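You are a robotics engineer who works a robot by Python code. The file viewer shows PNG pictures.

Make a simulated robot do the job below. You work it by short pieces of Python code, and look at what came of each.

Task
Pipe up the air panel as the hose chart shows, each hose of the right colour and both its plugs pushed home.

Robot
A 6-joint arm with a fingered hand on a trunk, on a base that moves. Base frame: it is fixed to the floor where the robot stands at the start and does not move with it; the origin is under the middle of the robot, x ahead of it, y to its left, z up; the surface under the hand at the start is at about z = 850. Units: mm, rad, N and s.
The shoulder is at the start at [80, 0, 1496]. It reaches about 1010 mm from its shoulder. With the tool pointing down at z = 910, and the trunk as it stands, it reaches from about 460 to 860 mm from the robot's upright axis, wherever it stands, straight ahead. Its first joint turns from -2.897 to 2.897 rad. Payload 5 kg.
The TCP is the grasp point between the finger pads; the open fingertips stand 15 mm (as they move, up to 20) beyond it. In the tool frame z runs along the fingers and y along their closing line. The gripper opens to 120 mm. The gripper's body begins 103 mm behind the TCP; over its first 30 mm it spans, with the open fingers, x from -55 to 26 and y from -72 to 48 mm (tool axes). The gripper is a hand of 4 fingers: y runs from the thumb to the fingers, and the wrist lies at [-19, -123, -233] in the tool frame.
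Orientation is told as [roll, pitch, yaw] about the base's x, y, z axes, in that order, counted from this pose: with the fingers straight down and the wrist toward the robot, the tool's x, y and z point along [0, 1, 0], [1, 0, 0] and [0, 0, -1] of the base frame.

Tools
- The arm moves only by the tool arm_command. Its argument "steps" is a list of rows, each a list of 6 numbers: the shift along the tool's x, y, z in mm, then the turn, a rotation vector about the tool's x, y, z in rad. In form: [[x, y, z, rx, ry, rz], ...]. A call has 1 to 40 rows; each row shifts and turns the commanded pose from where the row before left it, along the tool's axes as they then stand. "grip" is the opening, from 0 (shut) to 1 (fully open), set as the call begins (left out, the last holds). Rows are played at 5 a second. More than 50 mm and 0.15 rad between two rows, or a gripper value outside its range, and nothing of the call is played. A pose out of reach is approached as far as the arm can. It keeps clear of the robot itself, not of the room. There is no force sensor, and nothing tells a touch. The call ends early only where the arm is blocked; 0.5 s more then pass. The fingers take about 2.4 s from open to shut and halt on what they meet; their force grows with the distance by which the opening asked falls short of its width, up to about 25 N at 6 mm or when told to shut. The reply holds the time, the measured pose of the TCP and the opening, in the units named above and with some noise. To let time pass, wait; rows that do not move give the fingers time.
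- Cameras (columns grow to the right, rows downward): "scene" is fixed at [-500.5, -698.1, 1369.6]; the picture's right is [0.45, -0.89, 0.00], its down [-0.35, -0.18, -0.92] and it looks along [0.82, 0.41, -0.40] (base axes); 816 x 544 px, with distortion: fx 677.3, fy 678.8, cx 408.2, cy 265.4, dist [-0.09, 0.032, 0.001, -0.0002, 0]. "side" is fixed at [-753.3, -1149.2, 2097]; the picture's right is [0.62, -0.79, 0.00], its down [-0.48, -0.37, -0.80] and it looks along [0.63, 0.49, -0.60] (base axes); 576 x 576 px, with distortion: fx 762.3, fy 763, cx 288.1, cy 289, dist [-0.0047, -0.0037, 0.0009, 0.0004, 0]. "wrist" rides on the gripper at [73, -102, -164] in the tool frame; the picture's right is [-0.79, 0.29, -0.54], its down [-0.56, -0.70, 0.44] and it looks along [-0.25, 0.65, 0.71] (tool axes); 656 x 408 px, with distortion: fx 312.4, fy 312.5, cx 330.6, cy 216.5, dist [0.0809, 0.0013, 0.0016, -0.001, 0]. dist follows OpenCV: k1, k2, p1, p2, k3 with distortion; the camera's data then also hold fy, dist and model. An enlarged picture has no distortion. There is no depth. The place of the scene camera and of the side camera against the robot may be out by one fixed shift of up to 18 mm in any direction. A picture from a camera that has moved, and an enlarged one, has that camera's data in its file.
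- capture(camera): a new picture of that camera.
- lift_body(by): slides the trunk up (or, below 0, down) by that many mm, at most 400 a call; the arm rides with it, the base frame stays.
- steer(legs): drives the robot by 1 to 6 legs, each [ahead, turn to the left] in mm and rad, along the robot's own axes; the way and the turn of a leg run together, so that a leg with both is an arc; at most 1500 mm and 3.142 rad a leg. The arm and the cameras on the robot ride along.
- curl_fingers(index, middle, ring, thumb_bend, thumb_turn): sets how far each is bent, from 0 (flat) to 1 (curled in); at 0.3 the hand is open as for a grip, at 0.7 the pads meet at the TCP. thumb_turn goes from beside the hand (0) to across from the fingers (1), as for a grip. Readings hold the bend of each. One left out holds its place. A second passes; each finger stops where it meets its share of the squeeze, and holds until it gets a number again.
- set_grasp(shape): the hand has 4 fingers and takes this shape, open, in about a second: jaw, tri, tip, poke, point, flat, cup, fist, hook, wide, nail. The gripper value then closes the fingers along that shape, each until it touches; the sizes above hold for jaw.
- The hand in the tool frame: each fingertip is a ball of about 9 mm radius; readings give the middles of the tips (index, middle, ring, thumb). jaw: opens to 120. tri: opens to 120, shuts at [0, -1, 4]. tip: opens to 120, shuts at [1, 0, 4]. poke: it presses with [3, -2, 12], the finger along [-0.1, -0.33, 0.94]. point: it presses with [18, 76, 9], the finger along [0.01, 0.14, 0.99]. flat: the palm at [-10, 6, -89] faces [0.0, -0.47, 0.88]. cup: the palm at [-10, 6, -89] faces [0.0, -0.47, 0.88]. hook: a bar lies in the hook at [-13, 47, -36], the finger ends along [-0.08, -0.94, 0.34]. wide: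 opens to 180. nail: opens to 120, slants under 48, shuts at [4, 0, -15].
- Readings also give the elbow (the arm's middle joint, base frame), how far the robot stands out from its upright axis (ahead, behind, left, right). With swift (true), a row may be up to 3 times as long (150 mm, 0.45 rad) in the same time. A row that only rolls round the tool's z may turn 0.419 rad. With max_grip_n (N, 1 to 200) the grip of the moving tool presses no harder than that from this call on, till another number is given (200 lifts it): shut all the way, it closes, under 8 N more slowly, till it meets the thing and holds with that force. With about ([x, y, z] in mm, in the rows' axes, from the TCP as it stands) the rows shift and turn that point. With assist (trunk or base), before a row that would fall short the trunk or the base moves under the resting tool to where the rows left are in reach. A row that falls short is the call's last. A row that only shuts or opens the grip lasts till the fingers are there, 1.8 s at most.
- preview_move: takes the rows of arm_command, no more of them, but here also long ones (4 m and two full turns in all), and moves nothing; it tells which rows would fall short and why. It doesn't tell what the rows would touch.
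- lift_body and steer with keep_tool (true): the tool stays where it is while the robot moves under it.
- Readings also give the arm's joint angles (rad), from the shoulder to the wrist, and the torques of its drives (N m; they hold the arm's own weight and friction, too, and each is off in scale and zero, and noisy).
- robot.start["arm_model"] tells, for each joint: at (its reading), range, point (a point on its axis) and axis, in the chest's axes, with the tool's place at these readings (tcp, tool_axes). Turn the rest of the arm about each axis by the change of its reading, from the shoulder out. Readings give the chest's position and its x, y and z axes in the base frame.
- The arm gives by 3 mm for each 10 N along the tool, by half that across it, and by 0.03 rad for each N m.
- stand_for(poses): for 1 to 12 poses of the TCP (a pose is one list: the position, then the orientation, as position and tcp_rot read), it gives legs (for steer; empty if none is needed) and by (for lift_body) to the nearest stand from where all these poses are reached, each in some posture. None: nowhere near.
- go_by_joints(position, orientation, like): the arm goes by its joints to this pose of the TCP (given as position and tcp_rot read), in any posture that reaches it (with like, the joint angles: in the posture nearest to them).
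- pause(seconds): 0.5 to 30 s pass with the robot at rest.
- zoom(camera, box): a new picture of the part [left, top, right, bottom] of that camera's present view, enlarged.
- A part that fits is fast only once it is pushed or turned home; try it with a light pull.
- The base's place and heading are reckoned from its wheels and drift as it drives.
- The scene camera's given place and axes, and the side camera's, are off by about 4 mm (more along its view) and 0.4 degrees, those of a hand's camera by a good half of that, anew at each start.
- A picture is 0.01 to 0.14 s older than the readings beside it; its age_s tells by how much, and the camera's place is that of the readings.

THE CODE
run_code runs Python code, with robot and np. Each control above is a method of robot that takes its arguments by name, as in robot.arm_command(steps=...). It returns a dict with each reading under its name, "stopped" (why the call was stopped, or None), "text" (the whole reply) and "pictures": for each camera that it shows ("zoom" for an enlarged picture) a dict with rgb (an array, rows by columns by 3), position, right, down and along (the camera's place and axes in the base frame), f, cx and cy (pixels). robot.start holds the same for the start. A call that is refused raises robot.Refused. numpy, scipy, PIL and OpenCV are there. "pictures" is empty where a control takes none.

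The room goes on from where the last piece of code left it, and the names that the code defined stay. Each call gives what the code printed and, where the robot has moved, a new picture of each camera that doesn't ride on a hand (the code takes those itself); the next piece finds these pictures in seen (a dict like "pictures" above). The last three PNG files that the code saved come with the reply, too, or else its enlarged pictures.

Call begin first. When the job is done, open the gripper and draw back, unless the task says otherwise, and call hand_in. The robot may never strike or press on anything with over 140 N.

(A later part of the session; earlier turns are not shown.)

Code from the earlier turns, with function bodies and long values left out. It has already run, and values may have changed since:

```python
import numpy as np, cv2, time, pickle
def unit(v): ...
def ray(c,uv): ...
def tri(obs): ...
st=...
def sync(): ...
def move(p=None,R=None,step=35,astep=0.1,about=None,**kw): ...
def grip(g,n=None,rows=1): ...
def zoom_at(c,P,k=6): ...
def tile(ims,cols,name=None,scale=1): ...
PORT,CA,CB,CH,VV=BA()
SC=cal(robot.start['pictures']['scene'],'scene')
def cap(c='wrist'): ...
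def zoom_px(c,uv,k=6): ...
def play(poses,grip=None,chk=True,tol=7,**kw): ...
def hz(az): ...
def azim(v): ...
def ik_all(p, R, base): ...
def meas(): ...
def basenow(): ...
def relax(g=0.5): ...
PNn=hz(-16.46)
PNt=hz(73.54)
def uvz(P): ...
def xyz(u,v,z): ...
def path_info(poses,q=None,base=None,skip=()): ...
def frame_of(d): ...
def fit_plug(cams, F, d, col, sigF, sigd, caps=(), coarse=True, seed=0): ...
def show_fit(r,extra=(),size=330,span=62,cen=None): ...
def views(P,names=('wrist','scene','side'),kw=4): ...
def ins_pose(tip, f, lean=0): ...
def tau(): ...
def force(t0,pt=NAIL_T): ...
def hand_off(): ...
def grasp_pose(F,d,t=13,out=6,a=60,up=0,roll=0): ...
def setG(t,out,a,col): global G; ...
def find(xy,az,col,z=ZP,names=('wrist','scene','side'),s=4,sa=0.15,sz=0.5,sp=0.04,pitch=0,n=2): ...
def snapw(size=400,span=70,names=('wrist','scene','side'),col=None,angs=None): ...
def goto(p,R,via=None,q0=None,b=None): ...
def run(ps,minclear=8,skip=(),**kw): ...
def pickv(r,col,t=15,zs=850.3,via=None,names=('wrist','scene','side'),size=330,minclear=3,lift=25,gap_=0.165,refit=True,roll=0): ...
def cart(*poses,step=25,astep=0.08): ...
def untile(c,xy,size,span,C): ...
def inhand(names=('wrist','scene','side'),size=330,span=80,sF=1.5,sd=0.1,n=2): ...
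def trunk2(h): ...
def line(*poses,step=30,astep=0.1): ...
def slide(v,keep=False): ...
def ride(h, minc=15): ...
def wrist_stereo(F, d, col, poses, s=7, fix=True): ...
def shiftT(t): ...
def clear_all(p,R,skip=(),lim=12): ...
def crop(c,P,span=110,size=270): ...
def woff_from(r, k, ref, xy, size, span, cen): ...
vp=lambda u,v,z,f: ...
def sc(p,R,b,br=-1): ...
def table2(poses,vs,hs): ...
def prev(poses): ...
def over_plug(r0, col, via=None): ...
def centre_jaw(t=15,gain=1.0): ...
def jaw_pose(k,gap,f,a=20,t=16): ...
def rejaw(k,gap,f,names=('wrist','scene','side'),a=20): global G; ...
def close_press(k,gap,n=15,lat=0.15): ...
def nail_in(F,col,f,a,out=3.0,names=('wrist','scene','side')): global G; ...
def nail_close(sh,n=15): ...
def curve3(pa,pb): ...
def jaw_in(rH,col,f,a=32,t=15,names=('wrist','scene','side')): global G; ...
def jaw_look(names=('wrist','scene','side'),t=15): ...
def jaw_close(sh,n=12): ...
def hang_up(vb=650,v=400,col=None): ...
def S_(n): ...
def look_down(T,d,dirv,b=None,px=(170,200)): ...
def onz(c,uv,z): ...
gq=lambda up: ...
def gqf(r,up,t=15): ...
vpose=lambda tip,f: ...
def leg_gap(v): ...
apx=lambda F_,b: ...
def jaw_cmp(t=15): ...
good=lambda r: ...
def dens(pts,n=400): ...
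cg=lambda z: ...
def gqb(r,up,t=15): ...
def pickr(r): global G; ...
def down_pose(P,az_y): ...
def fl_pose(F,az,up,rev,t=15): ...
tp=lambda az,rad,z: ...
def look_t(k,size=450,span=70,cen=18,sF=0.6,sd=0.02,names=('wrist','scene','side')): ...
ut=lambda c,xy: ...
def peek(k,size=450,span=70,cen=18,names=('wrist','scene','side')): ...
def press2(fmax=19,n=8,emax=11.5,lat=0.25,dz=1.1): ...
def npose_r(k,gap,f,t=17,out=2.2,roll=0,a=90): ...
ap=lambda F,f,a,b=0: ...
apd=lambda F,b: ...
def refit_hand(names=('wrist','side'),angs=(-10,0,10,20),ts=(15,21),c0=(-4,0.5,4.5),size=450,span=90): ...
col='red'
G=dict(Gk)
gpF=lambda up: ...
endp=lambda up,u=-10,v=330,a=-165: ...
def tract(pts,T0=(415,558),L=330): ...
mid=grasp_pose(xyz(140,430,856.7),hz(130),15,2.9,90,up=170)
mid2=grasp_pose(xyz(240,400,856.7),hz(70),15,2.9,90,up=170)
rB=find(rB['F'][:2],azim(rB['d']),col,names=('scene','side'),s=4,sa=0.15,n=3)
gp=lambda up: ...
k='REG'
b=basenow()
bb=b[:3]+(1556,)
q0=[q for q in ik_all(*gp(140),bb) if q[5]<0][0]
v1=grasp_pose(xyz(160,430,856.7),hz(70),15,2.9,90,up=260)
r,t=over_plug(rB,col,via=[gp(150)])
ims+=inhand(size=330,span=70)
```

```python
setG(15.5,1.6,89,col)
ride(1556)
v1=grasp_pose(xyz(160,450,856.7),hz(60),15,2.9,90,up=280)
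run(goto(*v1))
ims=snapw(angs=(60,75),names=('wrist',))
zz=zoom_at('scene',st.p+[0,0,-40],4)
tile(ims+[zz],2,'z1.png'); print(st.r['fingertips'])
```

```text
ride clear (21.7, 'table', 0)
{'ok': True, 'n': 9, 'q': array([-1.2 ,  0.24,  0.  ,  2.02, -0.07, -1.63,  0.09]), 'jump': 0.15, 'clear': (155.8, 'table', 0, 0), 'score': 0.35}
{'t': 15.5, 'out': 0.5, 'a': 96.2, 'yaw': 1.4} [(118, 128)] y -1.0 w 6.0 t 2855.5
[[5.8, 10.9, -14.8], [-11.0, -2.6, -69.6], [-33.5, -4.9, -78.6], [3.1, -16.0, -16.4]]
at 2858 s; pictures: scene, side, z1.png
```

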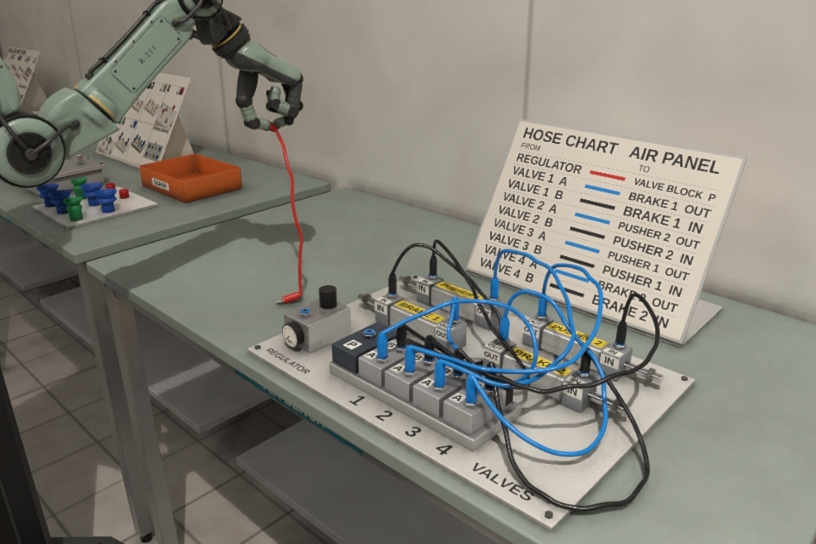

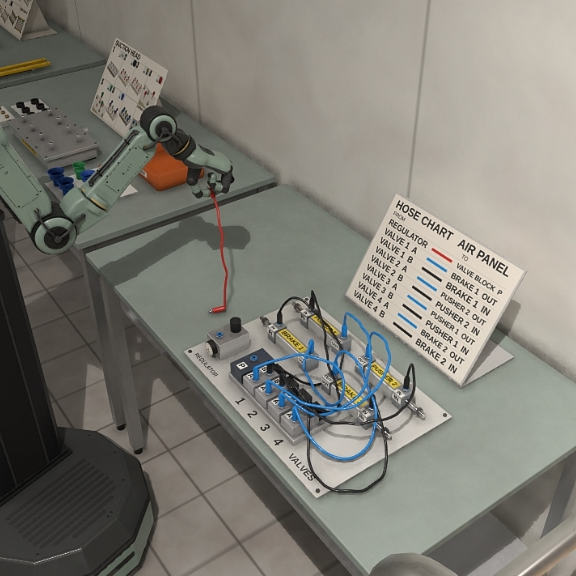

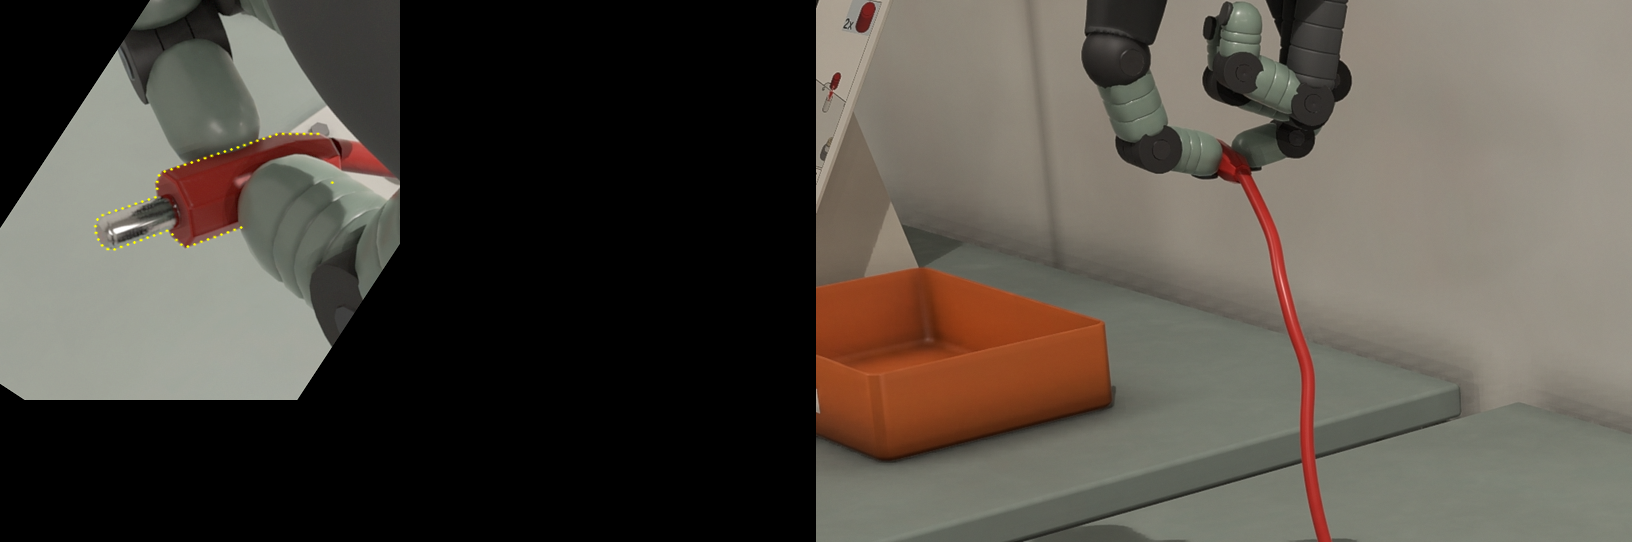

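```python
Fd=xyz(330,520,856.7)
gd=lambda up:grasp_pose(Fd,hz(25),15,2.9,90,up=up)
run(goto(*gd(150),via=[grasp_pose(xyz(250,490,856.7),hz(40),15,2.9,90,up=220)]))
ride(1435)
print(uvz(st.p))
move(*gd(12),step=10); relax(0.6); move(*gd(4),step=4); grip(0.18,n=200,rows=5); move(st.p+[0,0,30],step=10); move(st.p+[0,0,70],step=25)
P_=onz(SC,(283,300),856.7); 
z1=zoom_px('scene',(290,280),5); z2=zoom_px('side',(222,290),5); tile([z1,z2],2,'z1.png')
```

```text
{'ok': True, 'n': 9, 'q': array([-1.48,  0.63,  0.  ,  0.98, -0.56, -1.28,  1.07]), 'jump': 0.15, 'clear': (149.4, 'table', 0, 8), 'score': 0.39}
ride clear (30.3, 'table', 0)
[317.94 505.75 875.6 ]
at 2872 s; pictures: scene, side, z1.png
```

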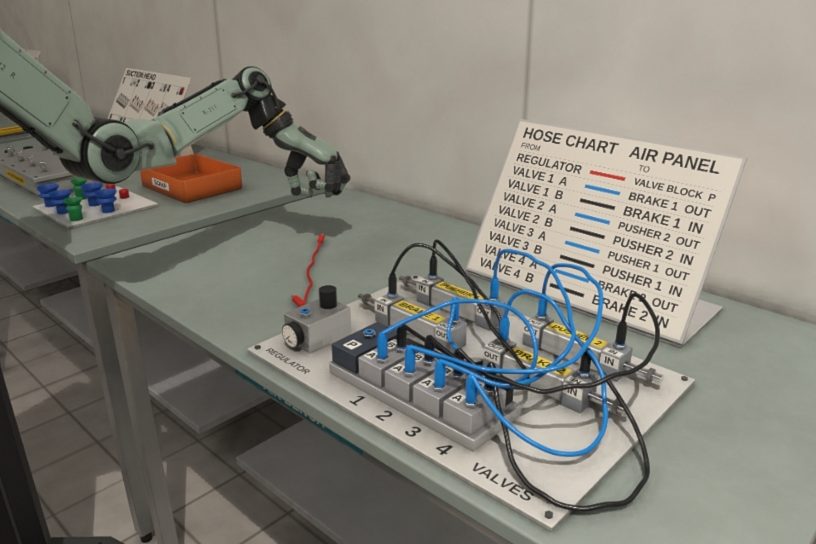

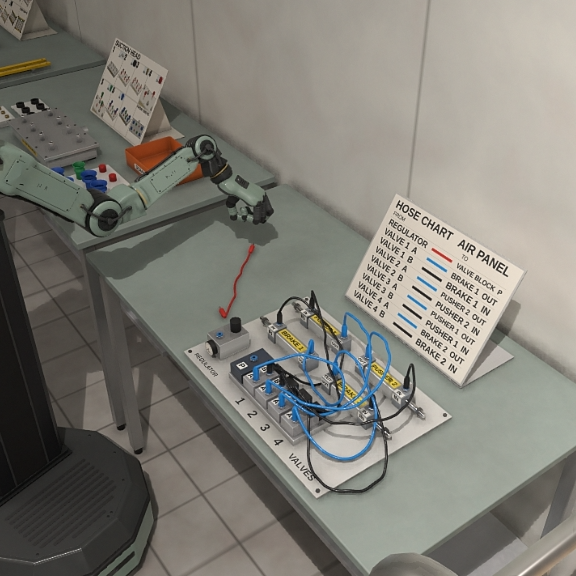

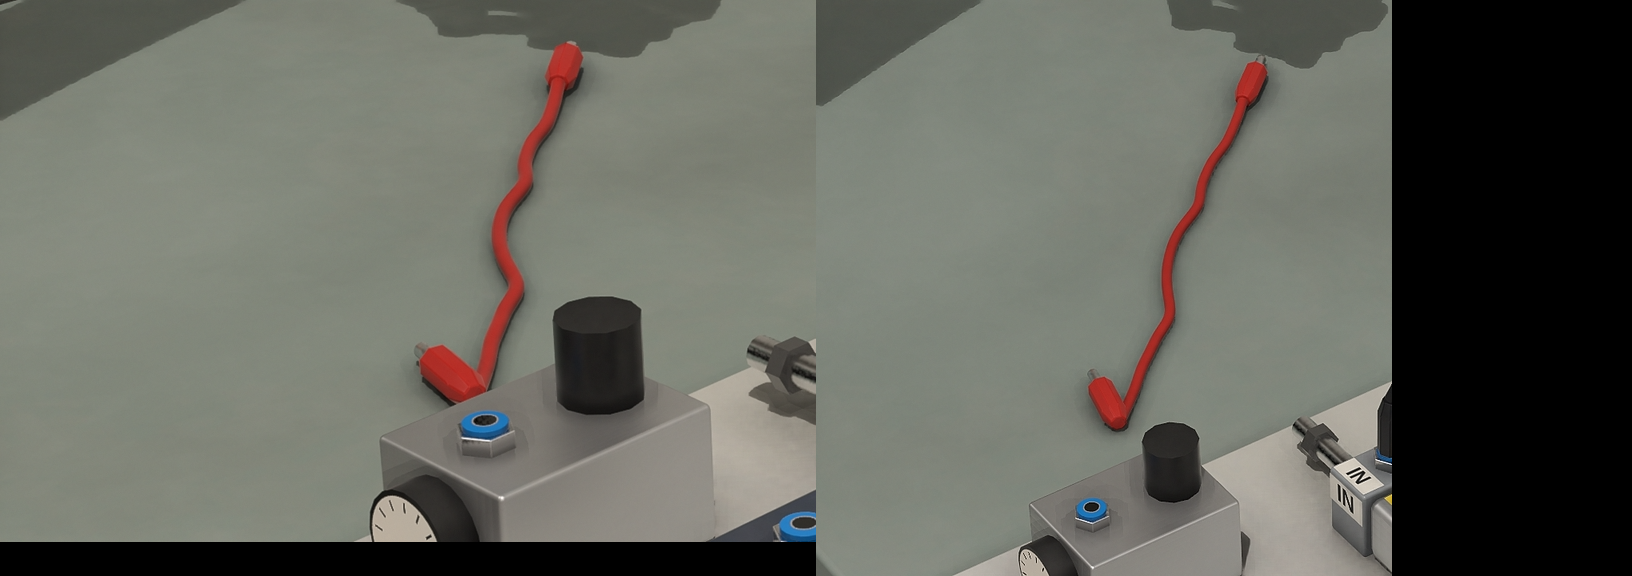

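```python
P_=onz(z2,(283,378),856.7); T_=onz(z2,(303,424),856.7); print(uvz(P_),uvz(T_),azim(P_-T_))
rF=find(P_[:2],azim(P_-T_),col,names=('scene','side'),s=3,sa=0.15,n=3)
TL=rF['F']-31*rF['d']; print(uvz(TL),'hose az',azim(onz(z2,(335,355),853.3)-TL))
tile(show_fit(rF,size=400,span=110),2,'z1.png')
S_('down_pose')
dp=lambda P,azy:grasp_pose(P,hz(azy+90),0,2.9,90)
for azy in (-40,-17,10):
    print(azy); table2([dp(TL+45*hz(50),azy),dp(TL+30*hz(110),azy),dp(TL+45*hz(50)+[0,0,100],azy)],[300,400,500,560],[1450,1500,1556])
for a in (130,145,160):
    print('pinch',a); g_=lambda up:grasp_pose(TL+31*hz(a),hz(a),15,2.9,90,up=up); table2([g_(0),g_(100)],[200,300,400,500],[1500,1556])
```

```text
[103.89 324.6  856.7 ] [ 92.25 285.88 856.7 ] 56.808576765153894
found [374.57 -45.48 856.59] az 60.5 pitch 0.7 [(96, 109), (114, 121)]
[ 93.21 287.49 856.19] hose az 25.885215599410024
down_pose (no lib) (P, az_y) ('hz', 'UP', 'np', 'asarray', 'float', 'c_', 'cross')
-40
        1450   1500   1556
300     0.27   0.29   0.29
400     0.25   0.25   0.25
500     0.27   0.27   0.29
560     0.37   0.37   0.39
-17
        1450   1500   1556
300     0.29   0.29   0.29
400     0.22   0.21   0.23
500     0.31   0.31   0.33
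560     0.45   0.45   0.48
10
        1450   1500   1556
300     0.24   0.24   0.25
400     0.27   0.26   0.28
500     0.38   0.46   0.48
560     0.36   0.44   0.49
pinch 130
        1500   1556
200     0.29   0.29
300     0.31   0.31
400     0.26   0.39
500     0.19   0.32
pinch 145
        1500   1556
200     0.30   0.30
300     0.23   0.36
400     0.12   0.25
500     0.07   0.19
pinch 160
        1500   1556
200     0.23   0.32
300     0.09   0.22
400    -0.01   0.12
500    -0.04   0.09
at 2872 s; pictures: z1.png
```

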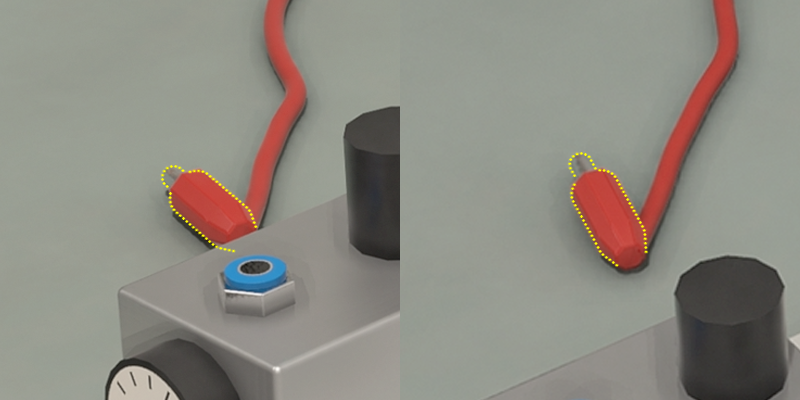

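```python
ride(1556)
grip(0.55,n=200,rows=6); tips=np.array(st.r['fingertips']); print(tips)
IX=tips[0].copy(); Rv=grasp_pose(TL,hz(73),0,2.9,90)[1]
ip=lambda P:(np.asarray(P,float)-Rv@IX,Rv)
S0=TL+52*hz(45); S0[2]=850.3+12.5
run(goto(*ip(S0+[0,0,45]),via=[ip(S0+[0,0,140])])); sync(); move(*ip(S0+[0,0,45]))
r=find(rF['F'][:2],azim(rF['d']),col,names=('wrist',),s=6,sa=0.05,sp=0.03,n=3); t=rF['F']-r['F']; t[2]=0; print('drift',t)
z1=zoom_at('scene',S0,5); z2=zoom_at('side',S0,5)
tile(show_fit(r,size=400,span=110)+[cap()['rgb'],z1,z2],2,'z1.png')
```

```text
ride clear (103.4, 'table', 0)
[[  0.   41.3   0.6]
 [-11.1  -3.7 -56.1]
 [-33.5  -8.1 -65.8]
 [  0.1 -43.3  -0.7]]
{'ok': True, 'n': 16, 'q': array([-0.84,  0.  ,  0.  ,  1.66,  0.31, -1.09, -0.54]), 'jump': 0.14, 'clear': (63.9, 'table', 0, 15), 'score': 0.42}
found [372.94 -38.08 856.79] az 58.7 pitch 0.5 [(136, 167)]
drift [ 1.64 -7.4   0.  ]
at 2880 s; pictures: scene, side, z1.png
```

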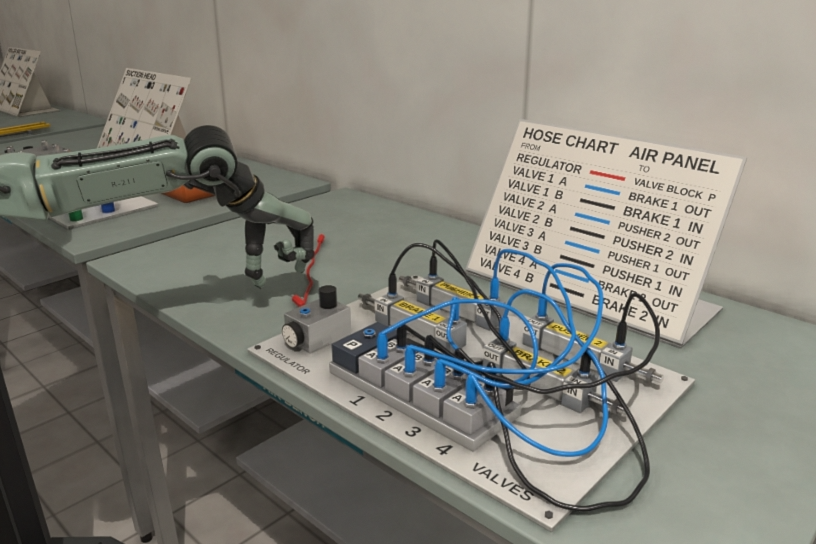

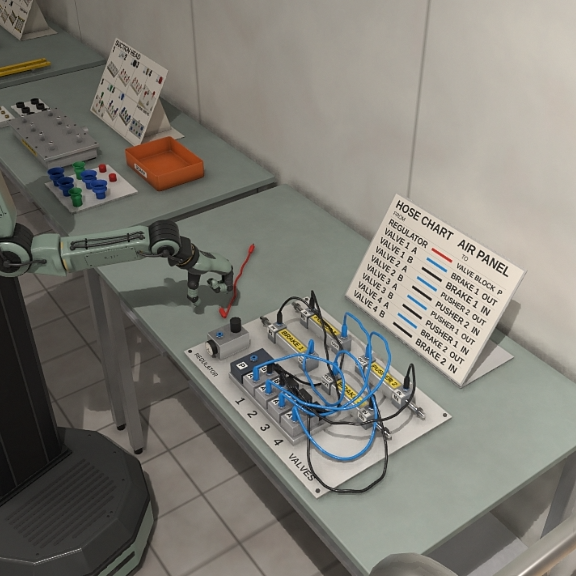

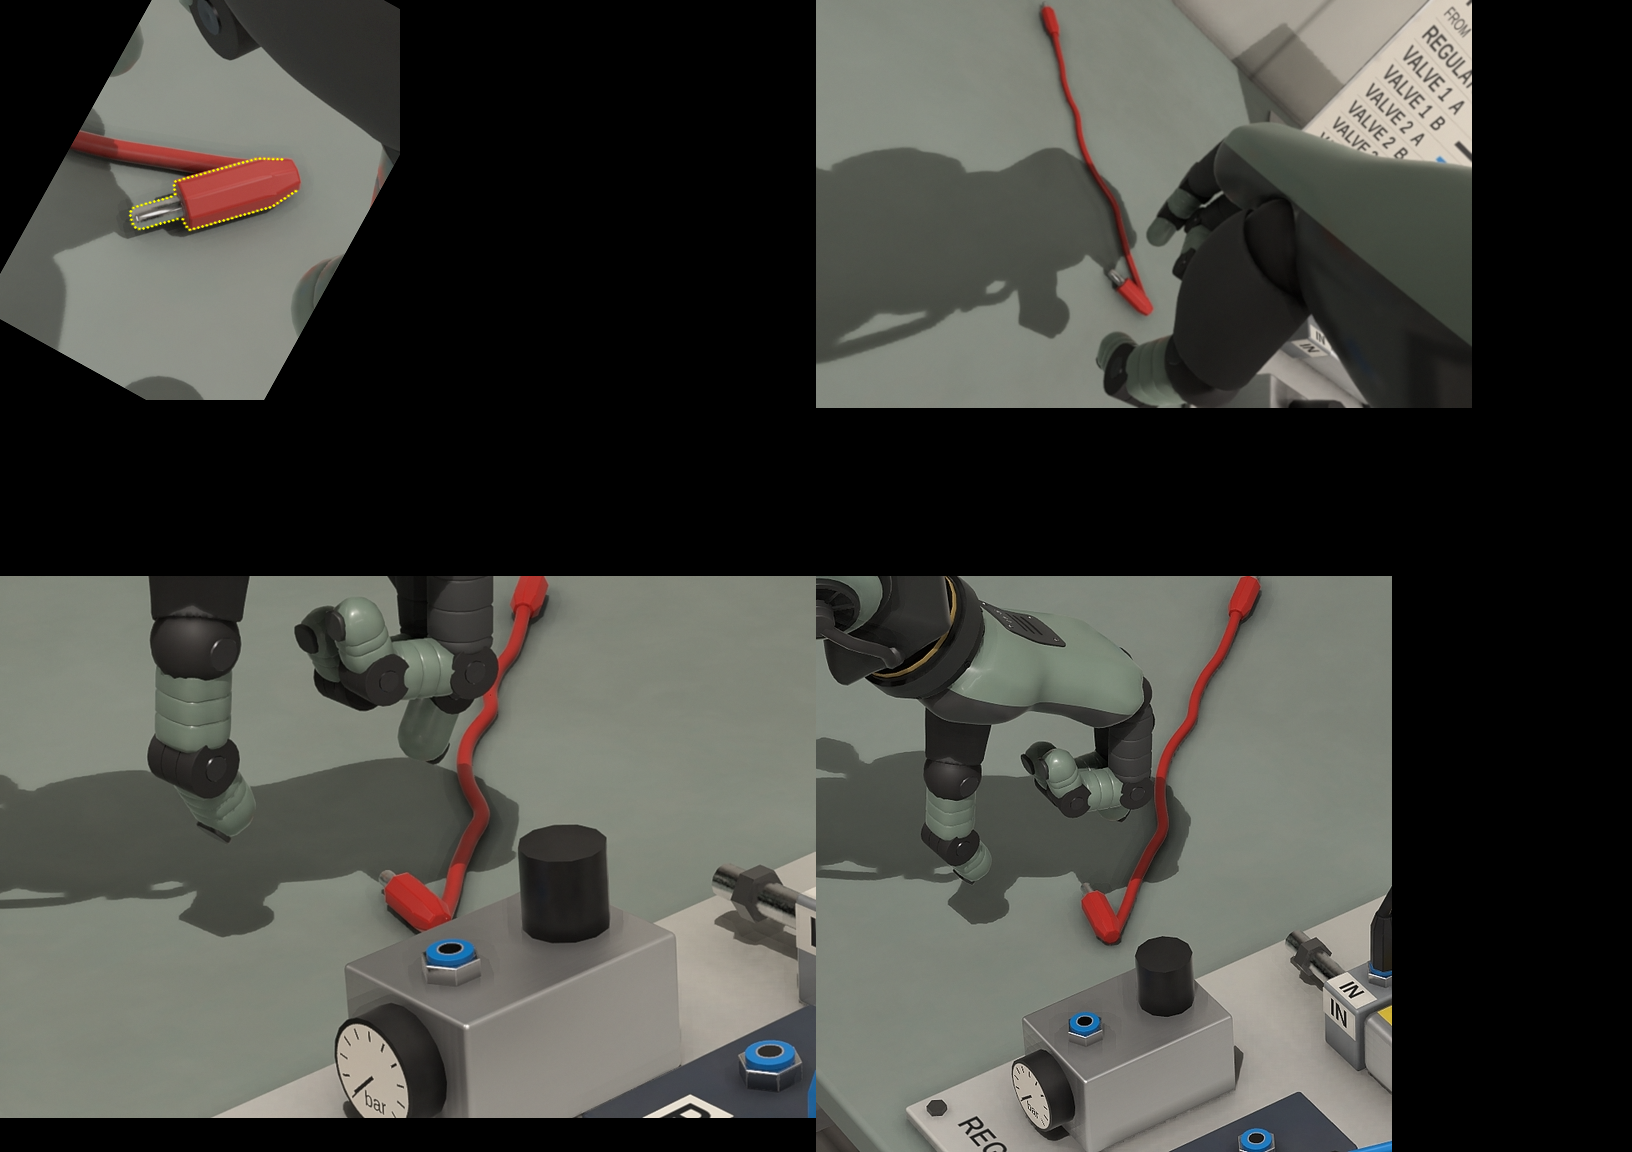

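```python
shiftT(t)
move(*ip(S0+[0,0,15]),step=10); relax(0.6); t0=tau()
for dz in (8,4,1.5,0):
    move(*ip(S0+[0,0,dz]),step=4); f=force(t0,IX); print(dz,f,(meas()[0]+meas()[1]@IX)[2]-850.3)
    if f[2]>3: S0[2]+=dz+2; break
pts=[(45,50),(38,58),(33,68),(31,80),(31,92),(31,104),(31,114)]
P=lambda r_,a_:np.r_[(TL+r_*hz(a_))[:2],S0[2]]
play(line(*[ip(P(*q)) for q in pts],step=4))
move(st.p+[0,0,4]+hz(40)*3,step=4); move(st.p+[0,0,70],step=18)
z1=zoom_at('scene',TL,5); z2=zoom_at('side',TL,5); w=cap(); tile([w,z2],2,'z1.png')
```

```text
8 [ 0.6  -0.4  -1.05] 20.034806440516604
4 [ 1.   -0.5  -1.75] 15.352213486742926
1.5 [ 0.33 -0.38 -0.64] 12.834806440516559
0 [-0.06 -0.12 -0.14] 11.634806440516627
at 2890 s; pictures: scene, side, z1.png
```

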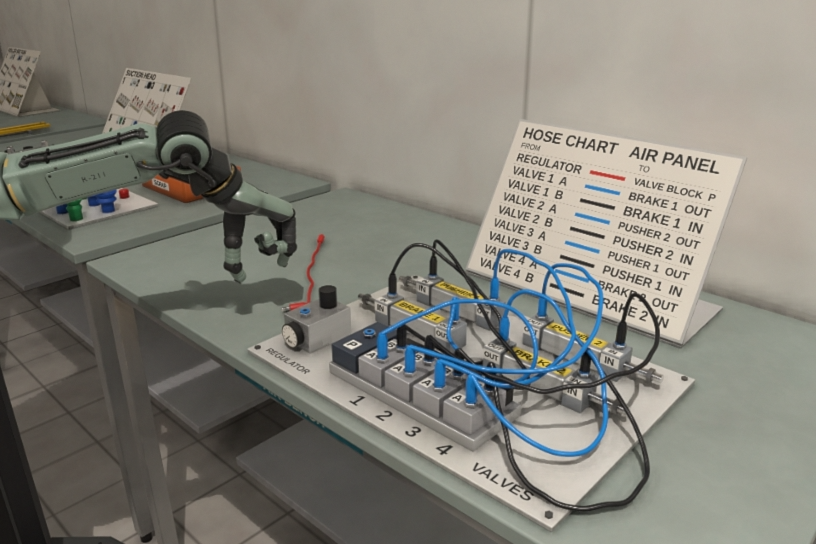

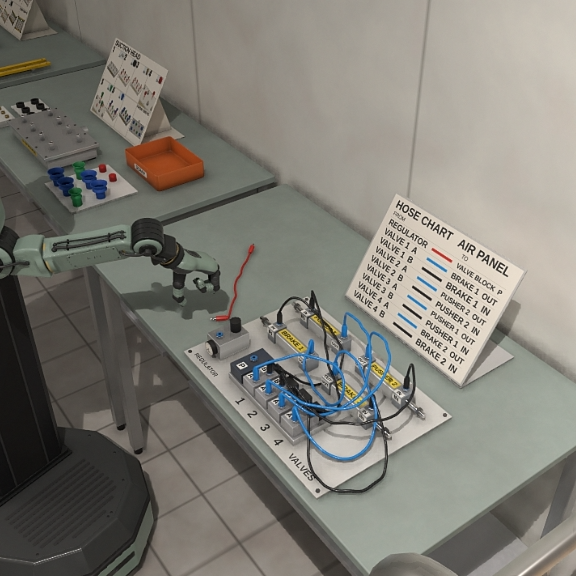

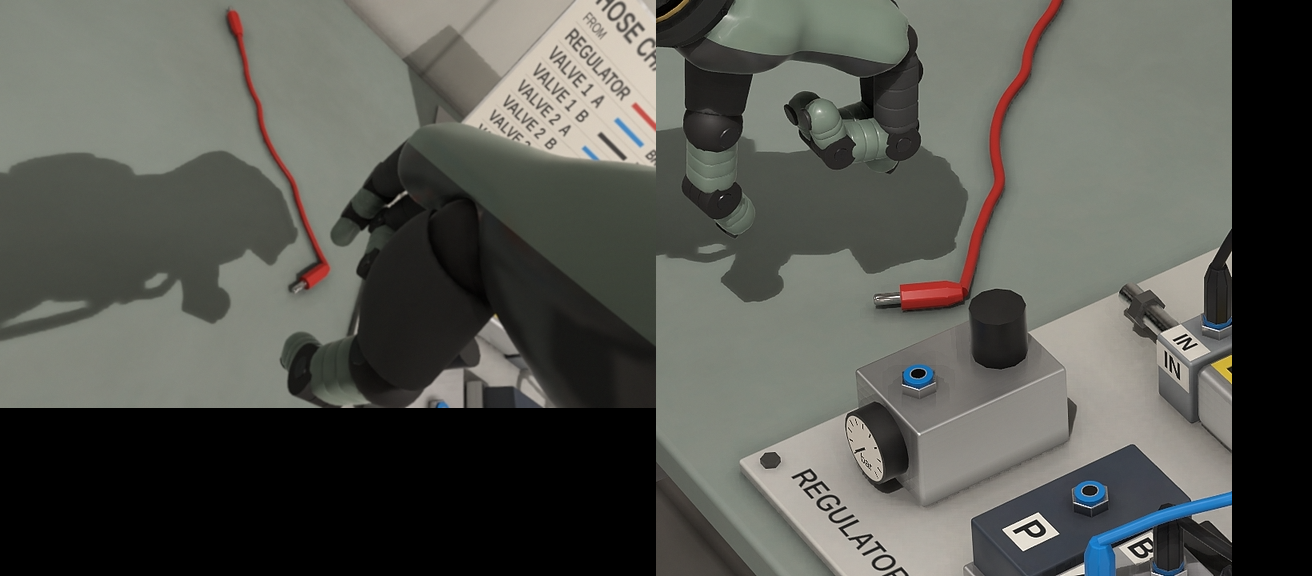

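```python
P_=onz(z2,(246,297),856.7); T_=onz(z2,(308,294),856.7); print(uvz(P_),uvz(T_),azim(P_-T_),'hose az',azim(onz(z2,(325,220),853.3)-T_))
rF=find(P_[:2],azim(P_-T_),col,names=('side',),s=3,sa=0.1,n=3)
gp=lambda up:grasp_pose(rF['F'],hz(azim(rF['d'])),15,2.9,90,up=up)
print(clear_all(*gp(0),lim=30)); table2([gp(0),gp(100)],[450,500,560],[1500,1556])
print(path_info(goto(*gp(70),via=[gp(130)])))
```

```text
[ 71.14 294.54 856.7 ] [ 98.54 277.96 856.7 ] 132.35993118215868 hose az 33.86011521346141
found [340.15 -58.37 856.19] az 134.3 pitch -1.5 [(164, 166)]
[('table', 0, -1.1), ('box2', 5, 24.3), ('box4', 14, 14.9), ('box5', 3, 19.0)]
        1500   1556
450     0.18   0.30
500     0.16   0.28
560     0.15   0.28
{'ok': True, 'n': 16, 'q': array([-0.69,  0.39,  0.  ,  1.15,  0.64, -1.62, -1.69]), 'margin': 0.24, 'jump': 0.09, 'clear': (42.6, 'box4', 22, 15), 'sing': 1.26, 'score': 0.21}
at 2890 s; pictures: 5347_zoom.png
```

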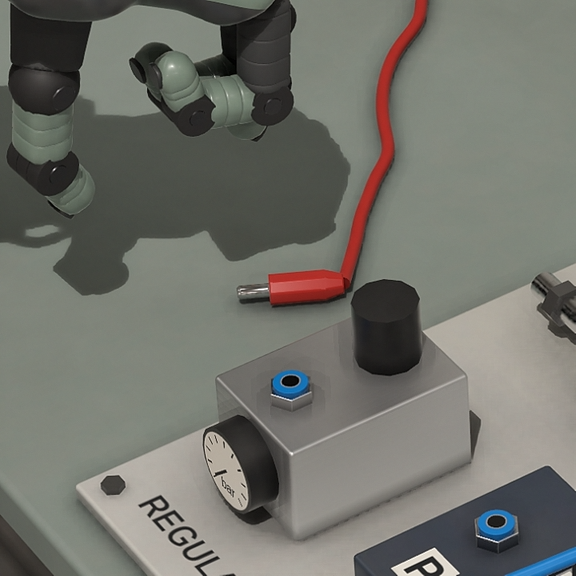

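```python
grip(0.165,n=200,rows=6)
r,t=over_plug(rF,col,via=[gp(130)])
assert np.linalg.norm(t)<12
shiftT(t); r['F']+=t
ims=pickv(r,col,via=[],names=('wrist',),lift=25)
grip(0,n=12,rows=1)
tile(ims,2,'z1.png'); print(st.r['fingertips'])
```

```text
{'ok': True, 'n': 16, 'q': array([-0.69,  0.39,  0.  ,  1.15,  0.64, -1.62, -1.69]), 'jump': 0.09, 'clear': (42.6, 'box4', 22, 15), 'score': 0.21}
found [341.9  -58.74 856.61] az 134.6 pitch 0.1 [(130, 170)]
drift [-1.75  0.37  0.  ]
{'ok': True, 'n': 2, 'q': array([-0.69,  0.43,  0.  ,  0.95,  0.64, -1.49, -1.79]), 'jump': 0.14, 'clear': (23.4, 'table', 0, 1), 'score': 0.44}
found [338.99 -57.81 856.98] az 135.7 pitch 0.3 [(129, 129)]
touch at -1.7 [1.06 0.47 1.2 ] [-0.74  0.73  4.27]
width 9.6 7.3
{'t': 16.0, 'out': 1.8, 'a': 87.9, 'yaw': -7.6} [(123, 125)] y -3.1 w 6.7 t 2905.8
[[4.9, 11.7, -15.0], [-10.7, -2.9, -69.6], [-32.3, -4.7, -76.8], [6.2, -14.2, -17.0]]
at 2906 s; pictures: scene, side, z1.png
```

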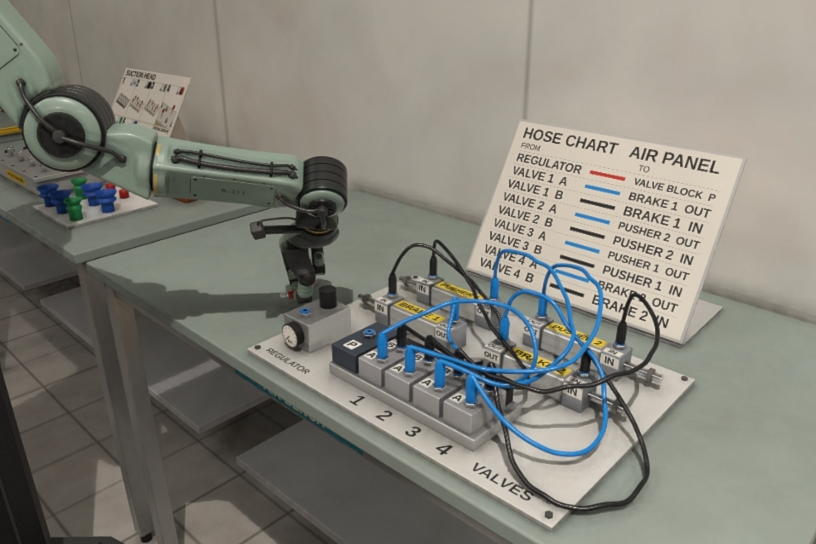

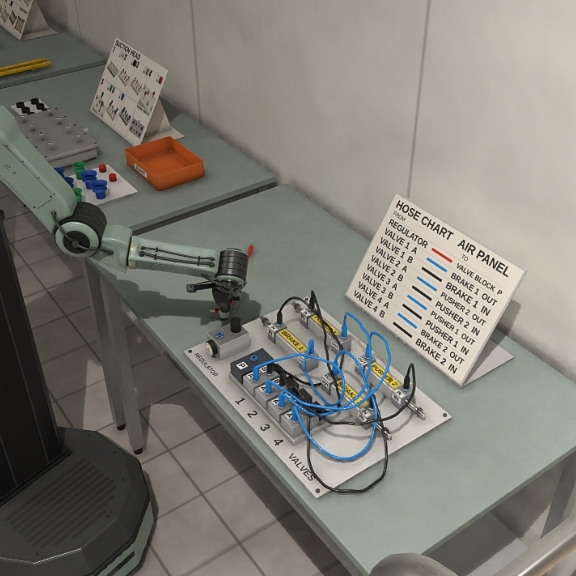

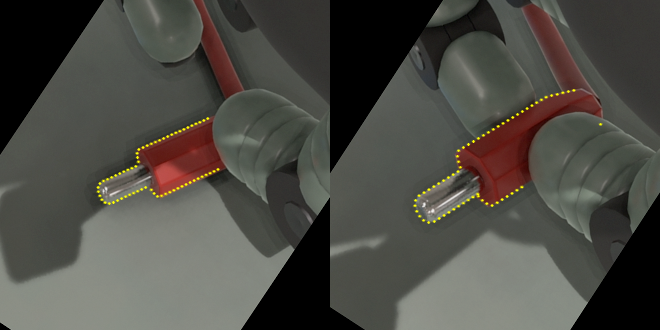

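```python
fI=-38
va=grasp_pose(xyz(130,350,856.7),hz(105),15,2.9,90,up=140)
for vb,vc in ((ins_pose(xyz(140,330,1270),-70,lean=0),ins_pose(xyz(-170,110,1280),-50)),(ins_pose(xyz(140,330,1270),-50),ins_pose(xyz(-170,110,1280),-50)),(ins_pose(xyz(170,300,1280),-40),ins_pose(xyz(-170,110,1280),-45))):
    try:
        ps=goto(*vc,via=[va,vb]); i=path_info(ps); print({a:b_ for a,b_ in i.items() if a!='q'},i['q'],sc(*vb,basenow()))
        print('  ',[tuple(int(x) for x in uvz(p)) for p,R in ps[::3]])
    except Exception as e: print(e)
```

```text
{'ok': True, 'n': 42, 'margin': 0.27, 'jump': 0.14, 'clear': (38.5, 'table', 0, 0), 'sing': 0.58, 'score': 0.24} [ 0.35  0.06  0.    2.15  1.71 -1.67 -2.36] 0.24
   [(99, 291, 883), (127, 312, 937), (141, 334, 984), (161, 319, 1003), (176, 306, 1038), (184, 298, 1088), (183, 296, 1152), (172, 303, 1226), (148, 318, 1303), (128, 246, 1261), (89, 179, 1224), (27, 126, 1216), (-45, 100, 1248), (-117, 97, 1290)]
{'ok': True, 'n': 41, 'margin': 0.29, 'jump': 0.13, 'clear': (38.5, 'table', 0, 0), 'sing': 0.75, 'score': 0.26} [ 0.35  0.06  0.    2.15  1.71 -1.67 -2.36] 0.26
   [(99, 291, 883), (127, 312, 937), (141, 334, 984), (161, 330, 1011), (178, 326, 1050), (188, 323, 1100), (188, 321, 1158), (178, 321, 1222), (157, 322, 1291), (129, 270, 1292), (78, 200, 1284), (9, 147, 1288), (-69, 114, 1299), (-153, 102, 1313)]
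{'ok': True, 'n': 42, 'margin': 0.27, 'jump': 0.13, 'clear': (38.5, 'table', 0, 0), 'sing': 0.97, 'score': 0.24} [ 0.35  0.11  0.    2.09  1.76 -1.74 -2.36] 0.41
   [(99, 291, 883), (127, 312, 937), (141, 334, 984), (163, 327, 1017), (182, 320, 1058), (196, 312, 1105), (203, 305, 1161), (201, 300, 1224), (189, 295, 1289), (167, 270, 1310), (109, 205, 1305), (40, 154, 1304), (-37, 121, 1307), (-120, 104, 1312)]
at 2906 s; pictures: none, as the robot has not moved
```

```python
vb=ins_pose(xyz(140,335,1285),-50)
run(goto(*vb,via=[va]))
ims=snapw(angs=(),names=('wrist',))
tile(ims+[cap()['rgb']],2,'z1.png'); print(st.r['fingertips'])
```

```text
{'ok': True, 'n': 26, 'q': array([-0.87, -0.06,  0.  ,  2.31,  0.77, -0.78, -2.02]), 'jump': 0.13, 'clear': (38.5, 'table', 0, 0), 'score': 0.23}
{'t': 18.8, 'out': 3.4, 'a': 86.8, 'yaw': -4.5} [(126, 130)] y -3.5 w 6.0 t 2912.2
[[4.9, 11.7, -15.0], [-10.7, -2.9, -69.6], [-32.3, -4.7, -76.8], [2.9, -13.7, -16.8]]
at 2914 s; pictures: scene, side, z1.png
```

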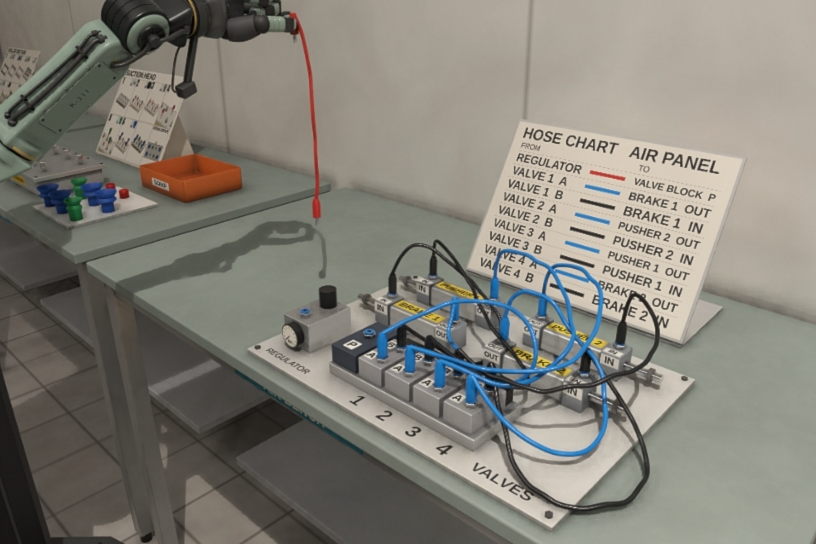

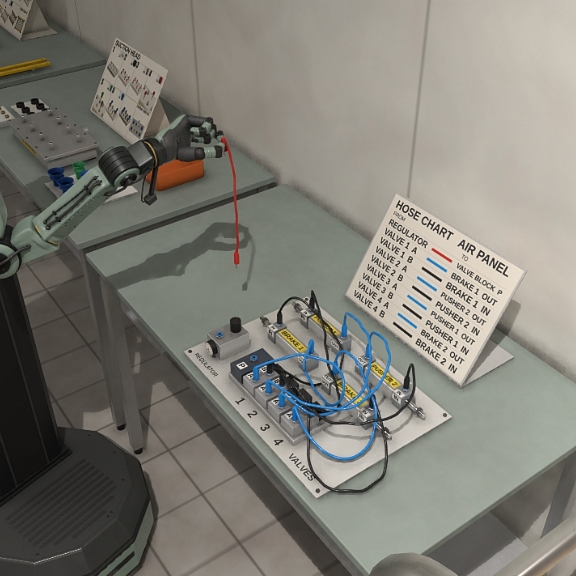

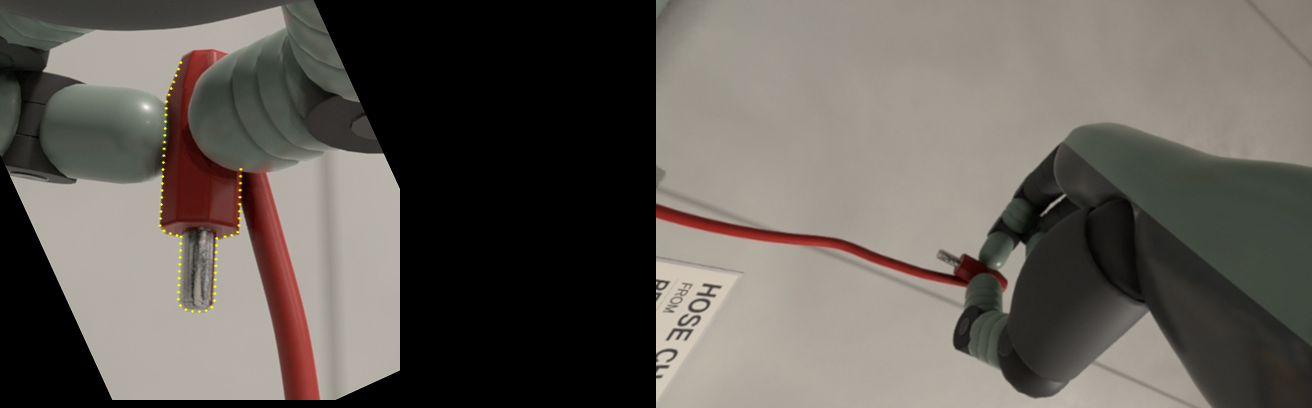

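```python
setG(17.5,2.2,88,col); G['F'][1]=-2.5; G['d']=unit(G['d']+np.array([0,-0.06,0]))
run(goto(*ins_pose(xyz(-150,70,1285),-50)))
slide(625); print(uvz(st.p))
ride(1262); trunk2(1150)
p,R=meas(); Fw=p+R@G['F']; dw=R@unit(G['d'])
cams=views(Fw-6*dw,('scene','side'))
rs=[fit_plug(cams,Fw+o,dw,col,np.eye(3)*2.5,frame_of(dw)[:,:2]*0.02,(),seed=j) for j,o in enumerate([np.zeros(3),-5*PNt,5*PNt,5*PNn,-5*PNn])]
for r_ in rs: print(r_['F']-Fw,r_['d'],r_['q'])
rb=max(rs,key=lambda r:sum(a-0.5*(b-a) for a,b in r['q']))
ims=show_fit(rb,size=400,span=70); Gs=dict(G); ims+=snapw(angs=(),names=('wrist',))
tile(ims,3,'z1.png'); print(st.r['fingertips'])
```

```text
{'ok': True, 'n': 15, 'q': array([ 0.29,  0.17,  0.  ,  2.07,  1.64, -1.65, -2.41]), 'jump': 0.08, 'clear': (306.3, 'box4', 17, 2), 'score': 0.25}
[-20.5, 381.9, -1.751] None 
[-153.65  124.44 1319.9 ]
ride clear (162.5, 'box3', 2)
trunk 1150 (0.33, 240.9)
[  8.11 -12.34  -0.18] [ 0.02 -0.05 -1.  ] [(113, 161), (90, 137)]
[  7.8  -12.65   0.14] [ 0.02 -0.05 -1.  ] [(111, 161), (92, 137)]
[  9.89 -10.69  -1.38] [ 0.03 -0.05 -1.  ] [(108, 160), (72, 137)]
[  8.37 -12.08  -0.44] [ 0.02 -0.05 -1.  ] [(111, 160), (88, 137)]
[  7.89 -12.56   0.07] [ 0.02 -0.05 -1.  ] [(112, 161), (92, 137)]
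{'t': 19.4, 'out': 4.8, 'a': 86.2, 'yaw': -3.4} [(127, 131)] y -4.7 w 5.9 t 2927.9
[[4.9, 11.7, -15.0], [-10.7, -2.9, -69.6], [-32.3, -4.7, -76.8], [4.4, -13.1, -16.7]]
at 2928 s; pictures: scene, side, z1.png
```

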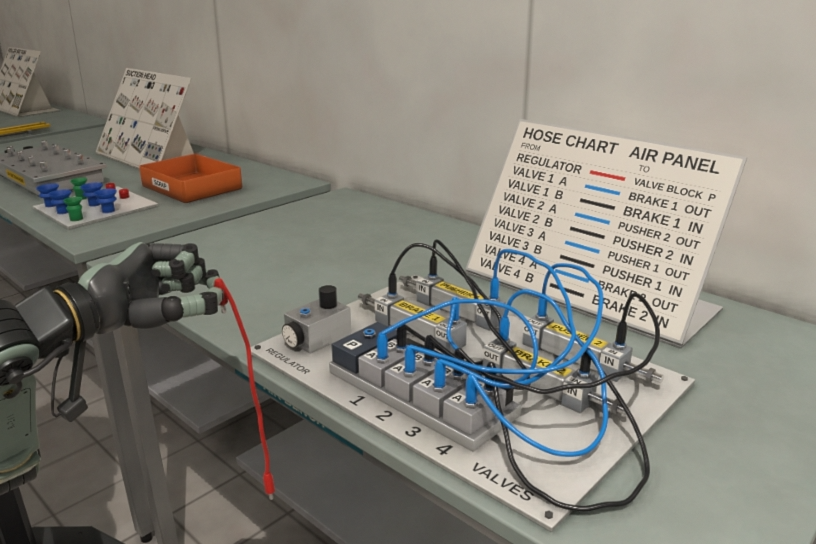

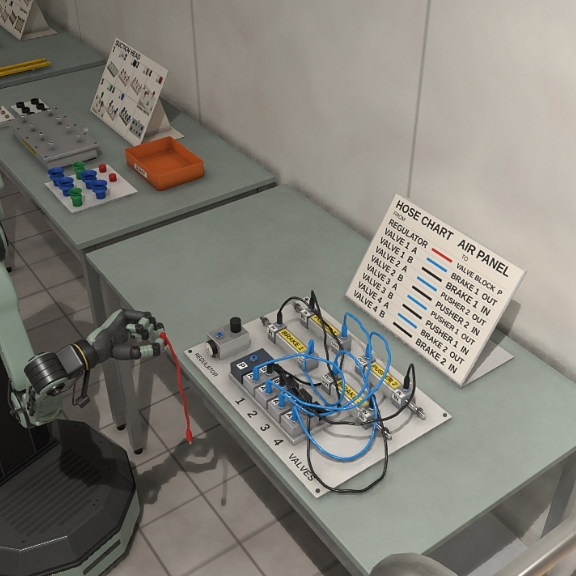

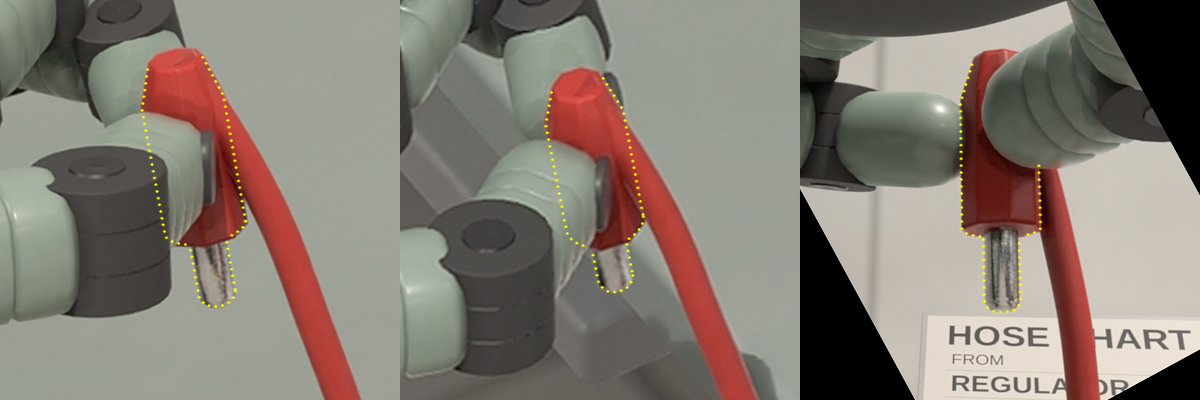

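```python
G=Gs; grip(0,rows=1); sync()
p,R=meas(); Fw=p+R@G['F']; t=rb['F']-Fw; print('drift',t); shiftT(t)
snapw(angs=(),names=('wrist',)); G=dict(Gs); setG(17.5,2.2,88,col); G['F'][1]=-2.5; G['d']=unit(G['d']+np.array([0,-0.06,0]))
ps=cart(ins_pose(xyz(-150,120,975),-45),ins_pose(xyz(-60,145,968),fI),ins_pose(PORT[k]+[0,0,42],fI)); run(ps)
st.woff=np.zeros(3); st.wk=k
r,ims=look_t(k,span=110,cen=35,sF=1.2,sd=0.03)
tile(ims,3,'z1.png'); print(st.r['fingertips'])
```

```text
drift [  7.8  -12.67   0.37]
{'t': 19.4, 'out': 4.8, 'a': 86.1, 'yaw': -3.3} [(126, 131)] y -4.7 w 5.9 t 2928.2
{'ok': True, 'n': 10, 'q': array([-0.12,  0.34,  0.  ,  2.1 ,  1.5 , -1.5 , -2.2 ]), 'jump': 0.05, 'clear': (42.8, 'box4', 0, 9), 'score': 0.31}
tip-port [-3.13 -1.29 40.05] d [ 0.02 -0.01 -1.  ] [(108, 128), (11, 38), (12, 25)] G [ 22.92  -5.2  -14.43] w 5.8
[[4.9, 11.7, -15.0], [-10.7, -2.9, -69.6], [-32.3, -4.7, -76.8], [3.4, -13.0, -17.3]]
at 2932 s; pictures: scene, side, z1.png
```

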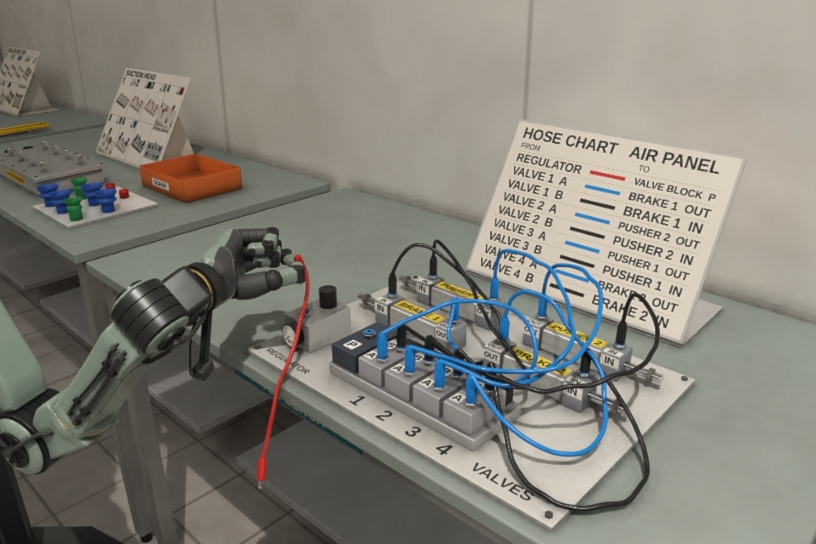

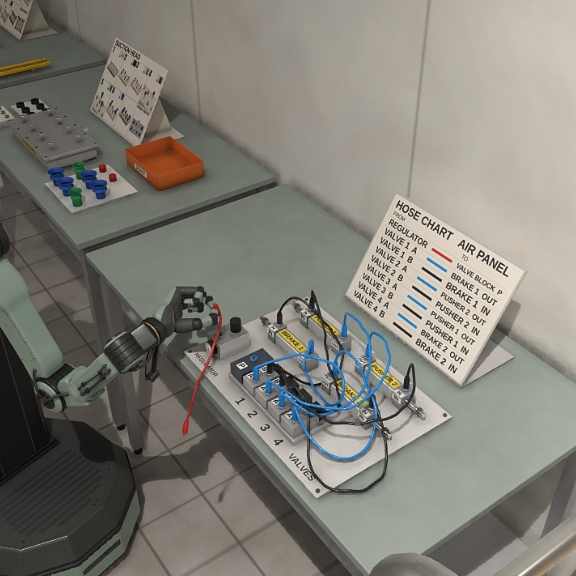

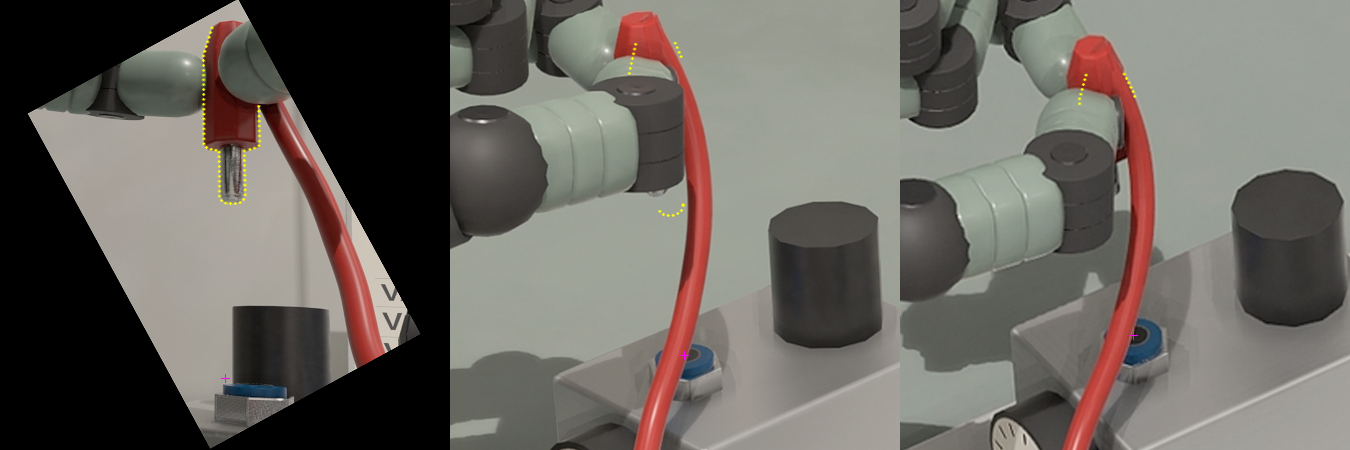

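```python
C=PORT[k]+[0,0,35]; cw,cs,cd=r['cams']
ut=lambda c,xy:untile(c,xy,450,110,C)
rr=ray(cw,ut(cw,(255,385))); e=PORT[k]-cw['position']; off=e-(e@rr)*rr; print('off',off)
cw['position']=cw['position']+off; st.woff=st.woff+off
tip,res=tri([(cw,ut(cw,(232,202))),(cs,ut(cs,(207,191)))]); print(tip-PORT[k],res)
tl,res=tri([(cs,ut(cs,(188,19))),(cd,ut(cd,(193,48)))]); print(tl-PORT[k],res)
tl2,res=tri([(cw,ut(cw,(226,23))),(cs,ut(cs,(188,19))),(cd,ut(cd,(193,48)))]); print(tl2-PORT[k],res,unit(tip-tl2))
d0=unit(tip-tl2)
rs=[fit_plug([cw,cs,cd],tip-14.1*d0,d0,col,np.eye(3)*0.7,frame_of(d0)[:,:2]*0.02,(),seed=j) for j in range(3)]
for r_ in rs: print(r_['tip']-PORT[k],r_['d'],r_['q'])
tile(show_fit(rs[0],[PORT[k]],size=450,span=110,cen=C),3,'z1.png')
```

```text
off [1.03 6.58 1.13]
[-2.7   0.64 42.4 ] [2.96 2.96]
[-1.44  5.34 88.23] [0.23 0.23]
[-2.6   2.77 88.24] [3.49 1.87 1.71] [-0.   -0.05 -1.  ]
[-2.02  3.49 43.46] [-0.02 -0.05 -1.  ] [(65, 162), (54, 157), (72, 139)]
[-0.66  5.05 42.95] [ 0.01 -0.01 -1.  ] [(111, 162), (59, 157), (67, 136)]
[-0.62  5.08 43.17] [ 0.01 -0.01 -1.  ] [(113, 162), (52, 157), (70, 136)]
at 2932 s; pictures: z1.png
```

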